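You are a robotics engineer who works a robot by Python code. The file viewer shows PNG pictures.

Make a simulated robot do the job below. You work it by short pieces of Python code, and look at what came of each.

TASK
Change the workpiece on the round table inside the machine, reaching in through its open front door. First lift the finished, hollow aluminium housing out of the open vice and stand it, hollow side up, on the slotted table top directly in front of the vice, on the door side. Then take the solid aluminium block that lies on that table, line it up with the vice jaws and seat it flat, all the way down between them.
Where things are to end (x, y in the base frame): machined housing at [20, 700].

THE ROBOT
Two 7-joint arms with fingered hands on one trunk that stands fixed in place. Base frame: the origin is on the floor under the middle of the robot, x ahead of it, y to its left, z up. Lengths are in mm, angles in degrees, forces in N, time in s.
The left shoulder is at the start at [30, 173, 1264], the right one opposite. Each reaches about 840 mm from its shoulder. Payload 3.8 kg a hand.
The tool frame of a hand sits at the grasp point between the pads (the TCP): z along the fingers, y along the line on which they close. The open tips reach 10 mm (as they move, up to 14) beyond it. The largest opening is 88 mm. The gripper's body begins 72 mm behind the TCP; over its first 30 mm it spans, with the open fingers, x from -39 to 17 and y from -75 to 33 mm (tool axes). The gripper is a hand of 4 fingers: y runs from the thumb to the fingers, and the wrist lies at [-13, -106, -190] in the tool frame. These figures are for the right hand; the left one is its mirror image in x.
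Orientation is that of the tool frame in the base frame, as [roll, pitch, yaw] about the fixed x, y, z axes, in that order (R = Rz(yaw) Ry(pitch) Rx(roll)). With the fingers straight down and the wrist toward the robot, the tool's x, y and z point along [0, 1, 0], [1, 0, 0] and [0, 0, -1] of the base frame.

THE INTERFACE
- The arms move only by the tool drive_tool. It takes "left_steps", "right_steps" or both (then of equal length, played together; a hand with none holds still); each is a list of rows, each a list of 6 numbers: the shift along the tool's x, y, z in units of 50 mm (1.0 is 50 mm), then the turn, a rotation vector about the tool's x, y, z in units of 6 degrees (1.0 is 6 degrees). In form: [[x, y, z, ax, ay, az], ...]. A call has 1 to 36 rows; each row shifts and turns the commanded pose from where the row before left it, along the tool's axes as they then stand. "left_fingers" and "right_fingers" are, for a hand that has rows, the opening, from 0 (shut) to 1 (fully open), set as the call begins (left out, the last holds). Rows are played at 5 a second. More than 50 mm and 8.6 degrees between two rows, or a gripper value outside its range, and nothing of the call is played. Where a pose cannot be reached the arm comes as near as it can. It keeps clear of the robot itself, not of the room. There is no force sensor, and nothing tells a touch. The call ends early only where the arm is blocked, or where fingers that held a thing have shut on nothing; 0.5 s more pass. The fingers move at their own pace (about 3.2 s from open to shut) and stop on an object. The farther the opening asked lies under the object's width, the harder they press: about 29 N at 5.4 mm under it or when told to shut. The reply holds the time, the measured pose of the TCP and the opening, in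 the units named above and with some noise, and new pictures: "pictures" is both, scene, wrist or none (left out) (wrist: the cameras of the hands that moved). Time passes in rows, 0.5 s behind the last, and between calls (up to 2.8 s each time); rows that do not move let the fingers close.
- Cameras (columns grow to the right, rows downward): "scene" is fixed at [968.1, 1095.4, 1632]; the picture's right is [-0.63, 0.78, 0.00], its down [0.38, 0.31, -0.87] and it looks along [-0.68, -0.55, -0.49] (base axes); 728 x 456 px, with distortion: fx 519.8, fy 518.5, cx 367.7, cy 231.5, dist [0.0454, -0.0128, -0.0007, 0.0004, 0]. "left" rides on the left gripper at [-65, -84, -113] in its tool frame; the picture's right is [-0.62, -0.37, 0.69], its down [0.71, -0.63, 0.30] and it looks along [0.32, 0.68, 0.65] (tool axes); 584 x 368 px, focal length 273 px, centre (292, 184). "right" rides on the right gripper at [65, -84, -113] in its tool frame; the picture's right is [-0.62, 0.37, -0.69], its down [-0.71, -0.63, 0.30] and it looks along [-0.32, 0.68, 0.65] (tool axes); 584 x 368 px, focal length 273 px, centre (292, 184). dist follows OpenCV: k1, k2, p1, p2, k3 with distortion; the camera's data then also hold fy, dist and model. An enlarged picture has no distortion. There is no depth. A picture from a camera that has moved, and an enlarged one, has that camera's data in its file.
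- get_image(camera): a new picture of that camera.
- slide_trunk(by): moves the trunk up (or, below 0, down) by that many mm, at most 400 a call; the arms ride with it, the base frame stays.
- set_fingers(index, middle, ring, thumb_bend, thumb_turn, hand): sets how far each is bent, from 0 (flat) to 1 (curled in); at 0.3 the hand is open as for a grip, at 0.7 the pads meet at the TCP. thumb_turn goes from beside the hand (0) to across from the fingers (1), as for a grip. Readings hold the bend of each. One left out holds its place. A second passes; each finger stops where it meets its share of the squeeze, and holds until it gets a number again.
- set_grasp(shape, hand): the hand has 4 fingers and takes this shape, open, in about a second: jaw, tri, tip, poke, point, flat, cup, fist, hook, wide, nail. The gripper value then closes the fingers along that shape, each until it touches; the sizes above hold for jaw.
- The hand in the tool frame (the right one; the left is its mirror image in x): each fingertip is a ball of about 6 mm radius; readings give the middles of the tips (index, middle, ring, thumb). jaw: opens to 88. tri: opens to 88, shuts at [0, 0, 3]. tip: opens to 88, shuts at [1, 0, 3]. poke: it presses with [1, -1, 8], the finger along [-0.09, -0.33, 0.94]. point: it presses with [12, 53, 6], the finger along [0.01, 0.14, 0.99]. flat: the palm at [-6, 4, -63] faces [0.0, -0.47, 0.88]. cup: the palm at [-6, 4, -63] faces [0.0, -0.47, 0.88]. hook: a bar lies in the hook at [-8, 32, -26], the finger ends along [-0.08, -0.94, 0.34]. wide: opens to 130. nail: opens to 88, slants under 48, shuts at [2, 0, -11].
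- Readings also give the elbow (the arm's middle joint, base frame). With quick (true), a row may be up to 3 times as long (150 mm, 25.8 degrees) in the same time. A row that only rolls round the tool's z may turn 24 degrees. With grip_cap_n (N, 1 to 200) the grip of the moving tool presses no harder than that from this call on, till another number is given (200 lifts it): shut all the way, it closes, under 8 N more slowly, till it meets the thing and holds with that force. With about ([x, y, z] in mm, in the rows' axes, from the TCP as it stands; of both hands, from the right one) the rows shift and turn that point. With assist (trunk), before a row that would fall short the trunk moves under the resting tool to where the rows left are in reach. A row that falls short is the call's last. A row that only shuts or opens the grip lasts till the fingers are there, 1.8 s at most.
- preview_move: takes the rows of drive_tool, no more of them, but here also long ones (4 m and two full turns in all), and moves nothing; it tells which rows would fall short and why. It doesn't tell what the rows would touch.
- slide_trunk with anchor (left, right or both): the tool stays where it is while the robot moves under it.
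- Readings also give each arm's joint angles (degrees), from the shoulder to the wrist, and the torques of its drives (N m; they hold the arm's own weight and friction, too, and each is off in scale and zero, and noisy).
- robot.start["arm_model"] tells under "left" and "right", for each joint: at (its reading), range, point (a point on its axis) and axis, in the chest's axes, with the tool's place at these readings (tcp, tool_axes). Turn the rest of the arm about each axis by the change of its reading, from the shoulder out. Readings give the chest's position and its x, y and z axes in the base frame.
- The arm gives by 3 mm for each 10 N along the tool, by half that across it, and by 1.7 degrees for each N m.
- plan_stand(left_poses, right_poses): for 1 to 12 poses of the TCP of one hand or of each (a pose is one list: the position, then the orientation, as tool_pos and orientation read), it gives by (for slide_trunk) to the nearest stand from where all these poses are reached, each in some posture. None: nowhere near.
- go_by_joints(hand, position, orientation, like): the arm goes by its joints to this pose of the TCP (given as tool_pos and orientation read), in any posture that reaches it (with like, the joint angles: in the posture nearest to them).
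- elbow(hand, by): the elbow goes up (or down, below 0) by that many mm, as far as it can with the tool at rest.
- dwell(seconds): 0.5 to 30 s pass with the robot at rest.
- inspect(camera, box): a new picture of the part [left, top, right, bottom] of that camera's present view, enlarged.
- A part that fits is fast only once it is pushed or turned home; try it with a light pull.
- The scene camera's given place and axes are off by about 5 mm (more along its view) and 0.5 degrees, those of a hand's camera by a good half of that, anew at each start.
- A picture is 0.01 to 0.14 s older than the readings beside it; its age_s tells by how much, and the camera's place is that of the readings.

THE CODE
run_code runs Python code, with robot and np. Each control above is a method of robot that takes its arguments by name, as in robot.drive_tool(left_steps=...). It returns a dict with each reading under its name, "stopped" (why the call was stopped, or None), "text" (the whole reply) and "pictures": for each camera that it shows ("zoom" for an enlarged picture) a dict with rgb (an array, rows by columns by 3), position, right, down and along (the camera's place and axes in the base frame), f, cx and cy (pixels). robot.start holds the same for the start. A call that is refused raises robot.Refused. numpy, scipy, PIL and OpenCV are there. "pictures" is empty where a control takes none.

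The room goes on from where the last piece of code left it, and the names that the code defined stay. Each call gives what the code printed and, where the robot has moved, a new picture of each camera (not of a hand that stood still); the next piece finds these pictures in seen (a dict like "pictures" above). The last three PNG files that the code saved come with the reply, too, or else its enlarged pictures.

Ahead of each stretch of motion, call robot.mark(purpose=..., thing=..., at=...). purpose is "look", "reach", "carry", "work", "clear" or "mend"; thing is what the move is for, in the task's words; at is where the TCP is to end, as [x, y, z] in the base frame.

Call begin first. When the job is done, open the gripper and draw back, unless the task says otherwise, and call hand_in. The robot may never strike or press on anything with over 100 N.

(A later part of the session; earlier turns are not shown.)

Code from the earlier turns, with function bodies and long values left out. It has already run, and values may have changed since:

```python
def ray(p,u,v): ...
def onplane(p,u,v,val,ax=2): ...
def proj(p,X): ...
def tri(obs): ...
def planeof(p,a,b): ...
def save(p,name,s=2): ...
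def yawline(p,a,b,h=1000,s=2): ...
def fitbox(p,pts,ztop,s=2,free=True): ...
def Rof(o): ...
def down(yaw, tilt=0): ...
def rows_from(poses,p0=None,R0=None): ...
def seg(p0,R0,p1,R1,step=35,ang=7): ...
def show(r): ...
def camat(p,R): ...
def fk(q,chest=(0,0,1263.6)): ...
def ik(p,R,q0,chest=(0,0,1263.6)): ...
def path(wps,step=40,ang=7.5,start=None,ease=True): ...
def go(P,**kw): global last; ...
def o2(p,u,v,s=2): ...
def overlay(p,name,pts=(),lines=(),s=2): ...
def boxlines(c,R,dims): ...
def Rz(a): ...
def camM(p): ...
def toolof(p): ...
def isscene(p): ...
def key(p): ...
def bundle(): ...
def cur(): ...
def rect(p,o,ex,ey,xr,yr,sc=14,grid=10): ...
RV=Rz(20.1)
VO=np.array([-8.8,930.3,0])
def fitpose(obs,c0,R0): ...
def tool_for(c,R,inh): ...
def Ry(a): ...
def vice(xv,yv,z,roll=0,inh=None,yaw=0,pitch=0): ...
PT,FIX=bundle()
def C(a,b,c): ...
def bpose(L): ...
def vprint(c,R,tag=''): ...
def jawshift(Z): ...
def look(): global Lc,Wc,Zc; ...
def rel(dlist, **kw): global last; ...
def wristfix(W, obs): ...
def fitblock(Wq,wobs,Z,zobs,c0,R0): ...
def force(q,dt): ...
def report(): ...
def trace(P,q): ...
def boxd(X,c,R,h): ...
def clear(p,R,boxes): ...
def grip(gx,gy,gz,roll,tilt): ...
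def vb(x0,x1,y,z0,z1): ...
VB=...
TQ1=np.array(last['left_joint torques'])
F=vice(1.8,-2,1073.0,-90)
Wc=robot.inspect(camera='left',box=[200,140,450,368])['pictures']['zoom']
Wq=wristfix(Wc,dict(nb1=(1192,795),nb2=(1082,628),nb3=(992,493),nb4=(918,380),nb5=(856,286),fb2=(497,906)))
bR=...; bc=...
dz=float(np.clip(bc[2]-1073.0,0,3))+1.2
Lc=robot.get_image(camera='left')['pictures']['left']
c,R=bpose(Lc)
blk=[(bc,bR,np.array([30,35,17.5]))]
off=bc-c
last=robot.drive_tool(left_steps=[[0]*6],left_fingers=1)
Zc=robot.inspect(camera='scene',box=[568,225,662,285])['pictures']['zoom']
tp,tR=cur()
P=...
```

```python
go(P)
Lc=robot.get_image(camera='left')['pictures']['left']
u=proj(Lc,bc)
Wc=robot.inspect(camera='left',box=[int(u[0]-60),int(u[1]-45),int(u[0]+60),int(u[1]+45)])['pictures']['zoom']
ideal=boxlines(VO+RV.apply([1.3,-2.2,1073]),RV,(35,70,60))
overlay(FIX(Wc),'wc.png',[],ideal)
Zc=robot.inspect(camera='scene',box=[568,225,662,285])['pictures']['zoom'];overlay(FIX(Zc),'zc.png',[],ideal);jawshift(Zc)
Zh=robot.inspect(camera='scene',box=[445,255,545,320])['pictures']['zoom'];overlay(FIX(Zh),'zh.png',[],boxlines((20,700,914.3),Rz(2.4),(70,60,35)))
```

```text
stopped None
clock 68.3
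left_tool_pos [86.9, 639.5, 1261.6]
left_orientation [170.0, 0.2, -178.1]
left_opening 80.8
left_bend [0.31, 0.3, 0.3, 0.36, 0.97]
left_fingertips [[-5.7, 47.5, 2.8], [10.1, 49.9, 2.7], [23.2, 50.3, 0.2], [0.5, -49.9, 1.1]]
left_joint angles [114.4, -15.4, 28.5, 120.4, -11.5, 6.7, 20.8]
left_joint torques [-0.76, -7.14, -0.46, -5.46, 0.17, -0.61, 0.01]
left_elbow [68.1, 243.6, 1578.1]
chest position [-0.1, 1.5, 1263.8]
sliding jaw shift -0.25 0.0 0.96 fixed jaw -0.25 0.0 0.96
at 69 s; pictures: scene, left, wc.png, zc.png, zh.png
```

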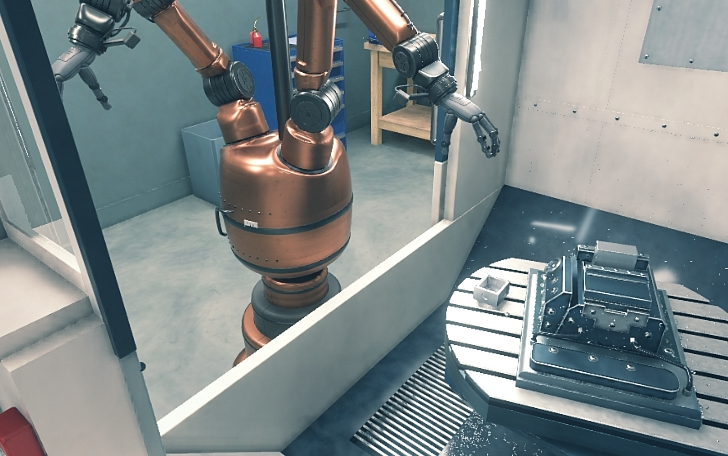

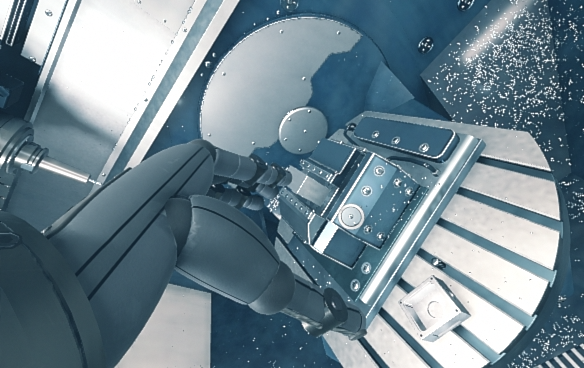

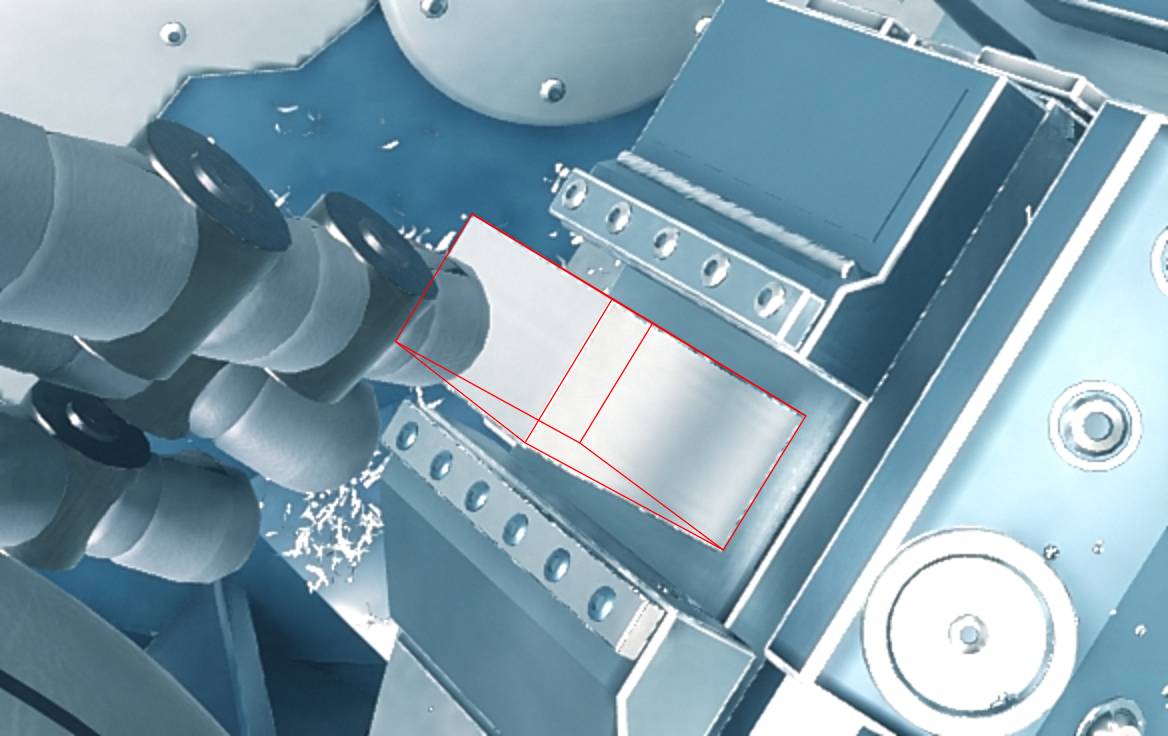

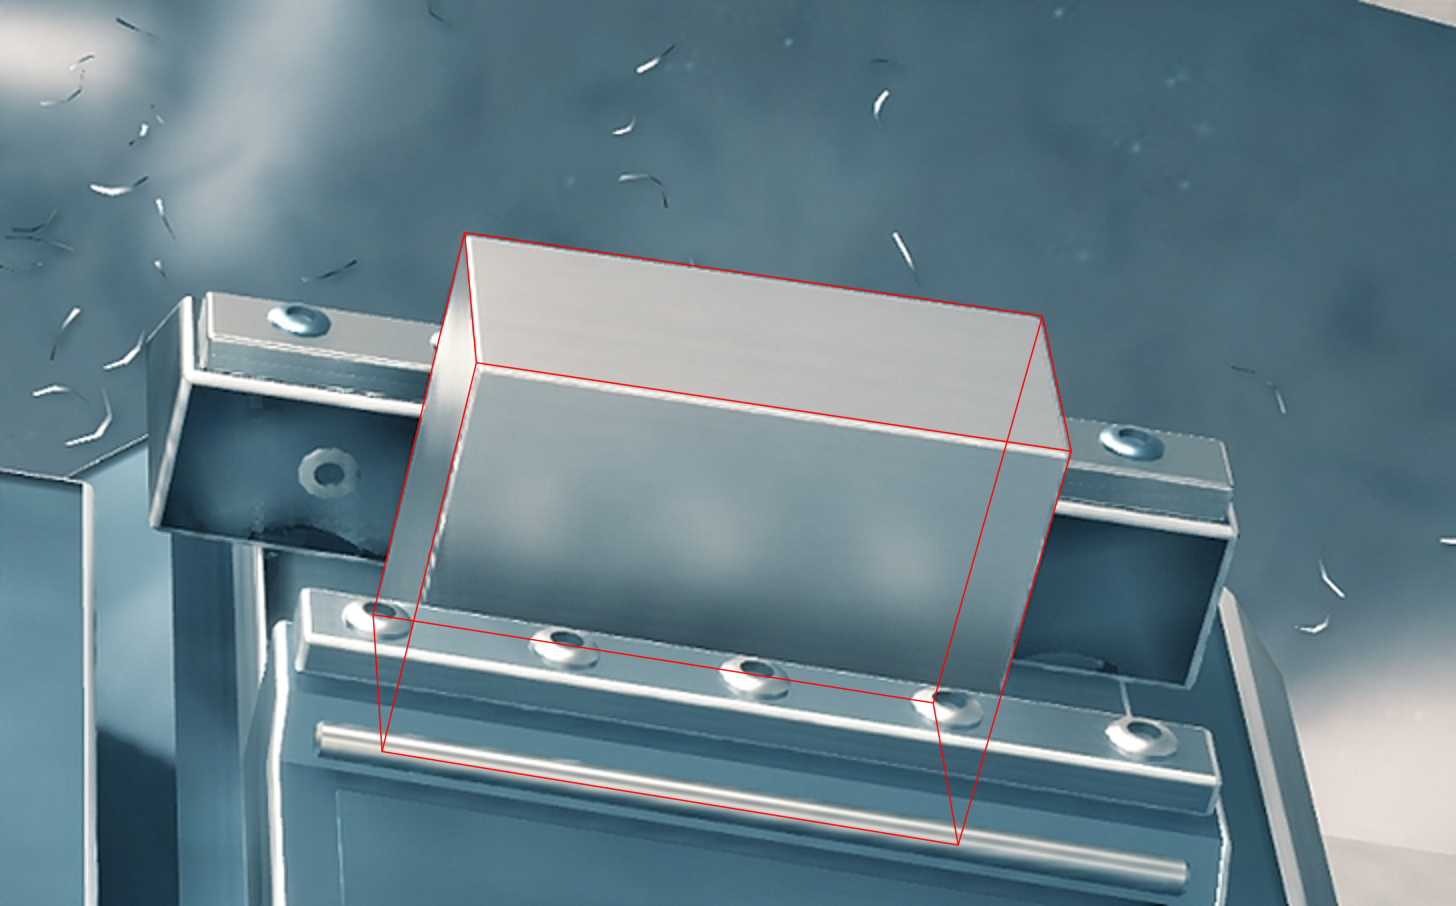

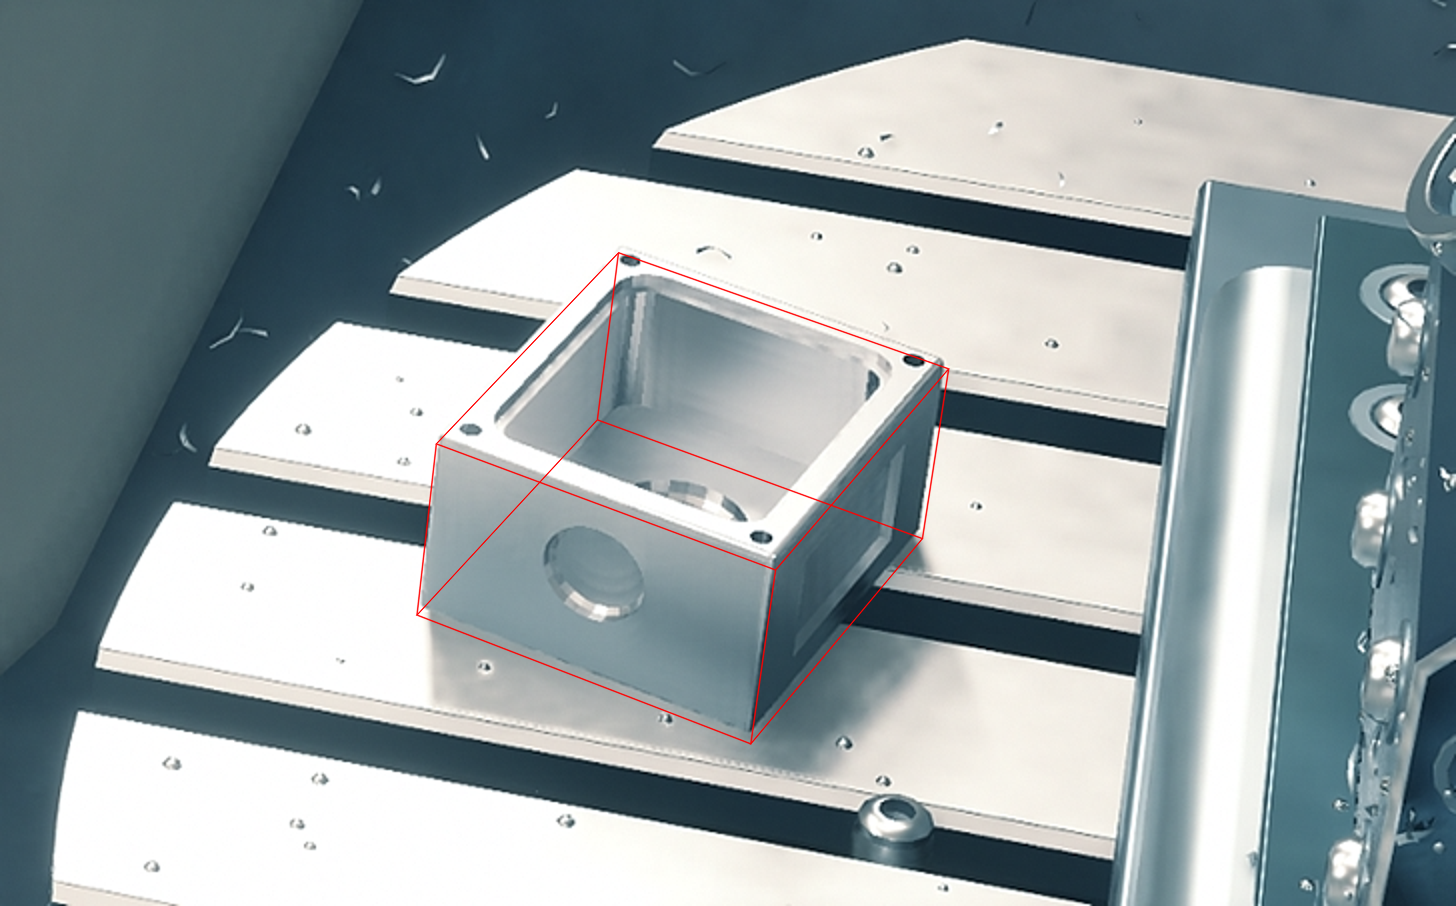

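Request:
hand_in()

```text
Handed in.
```

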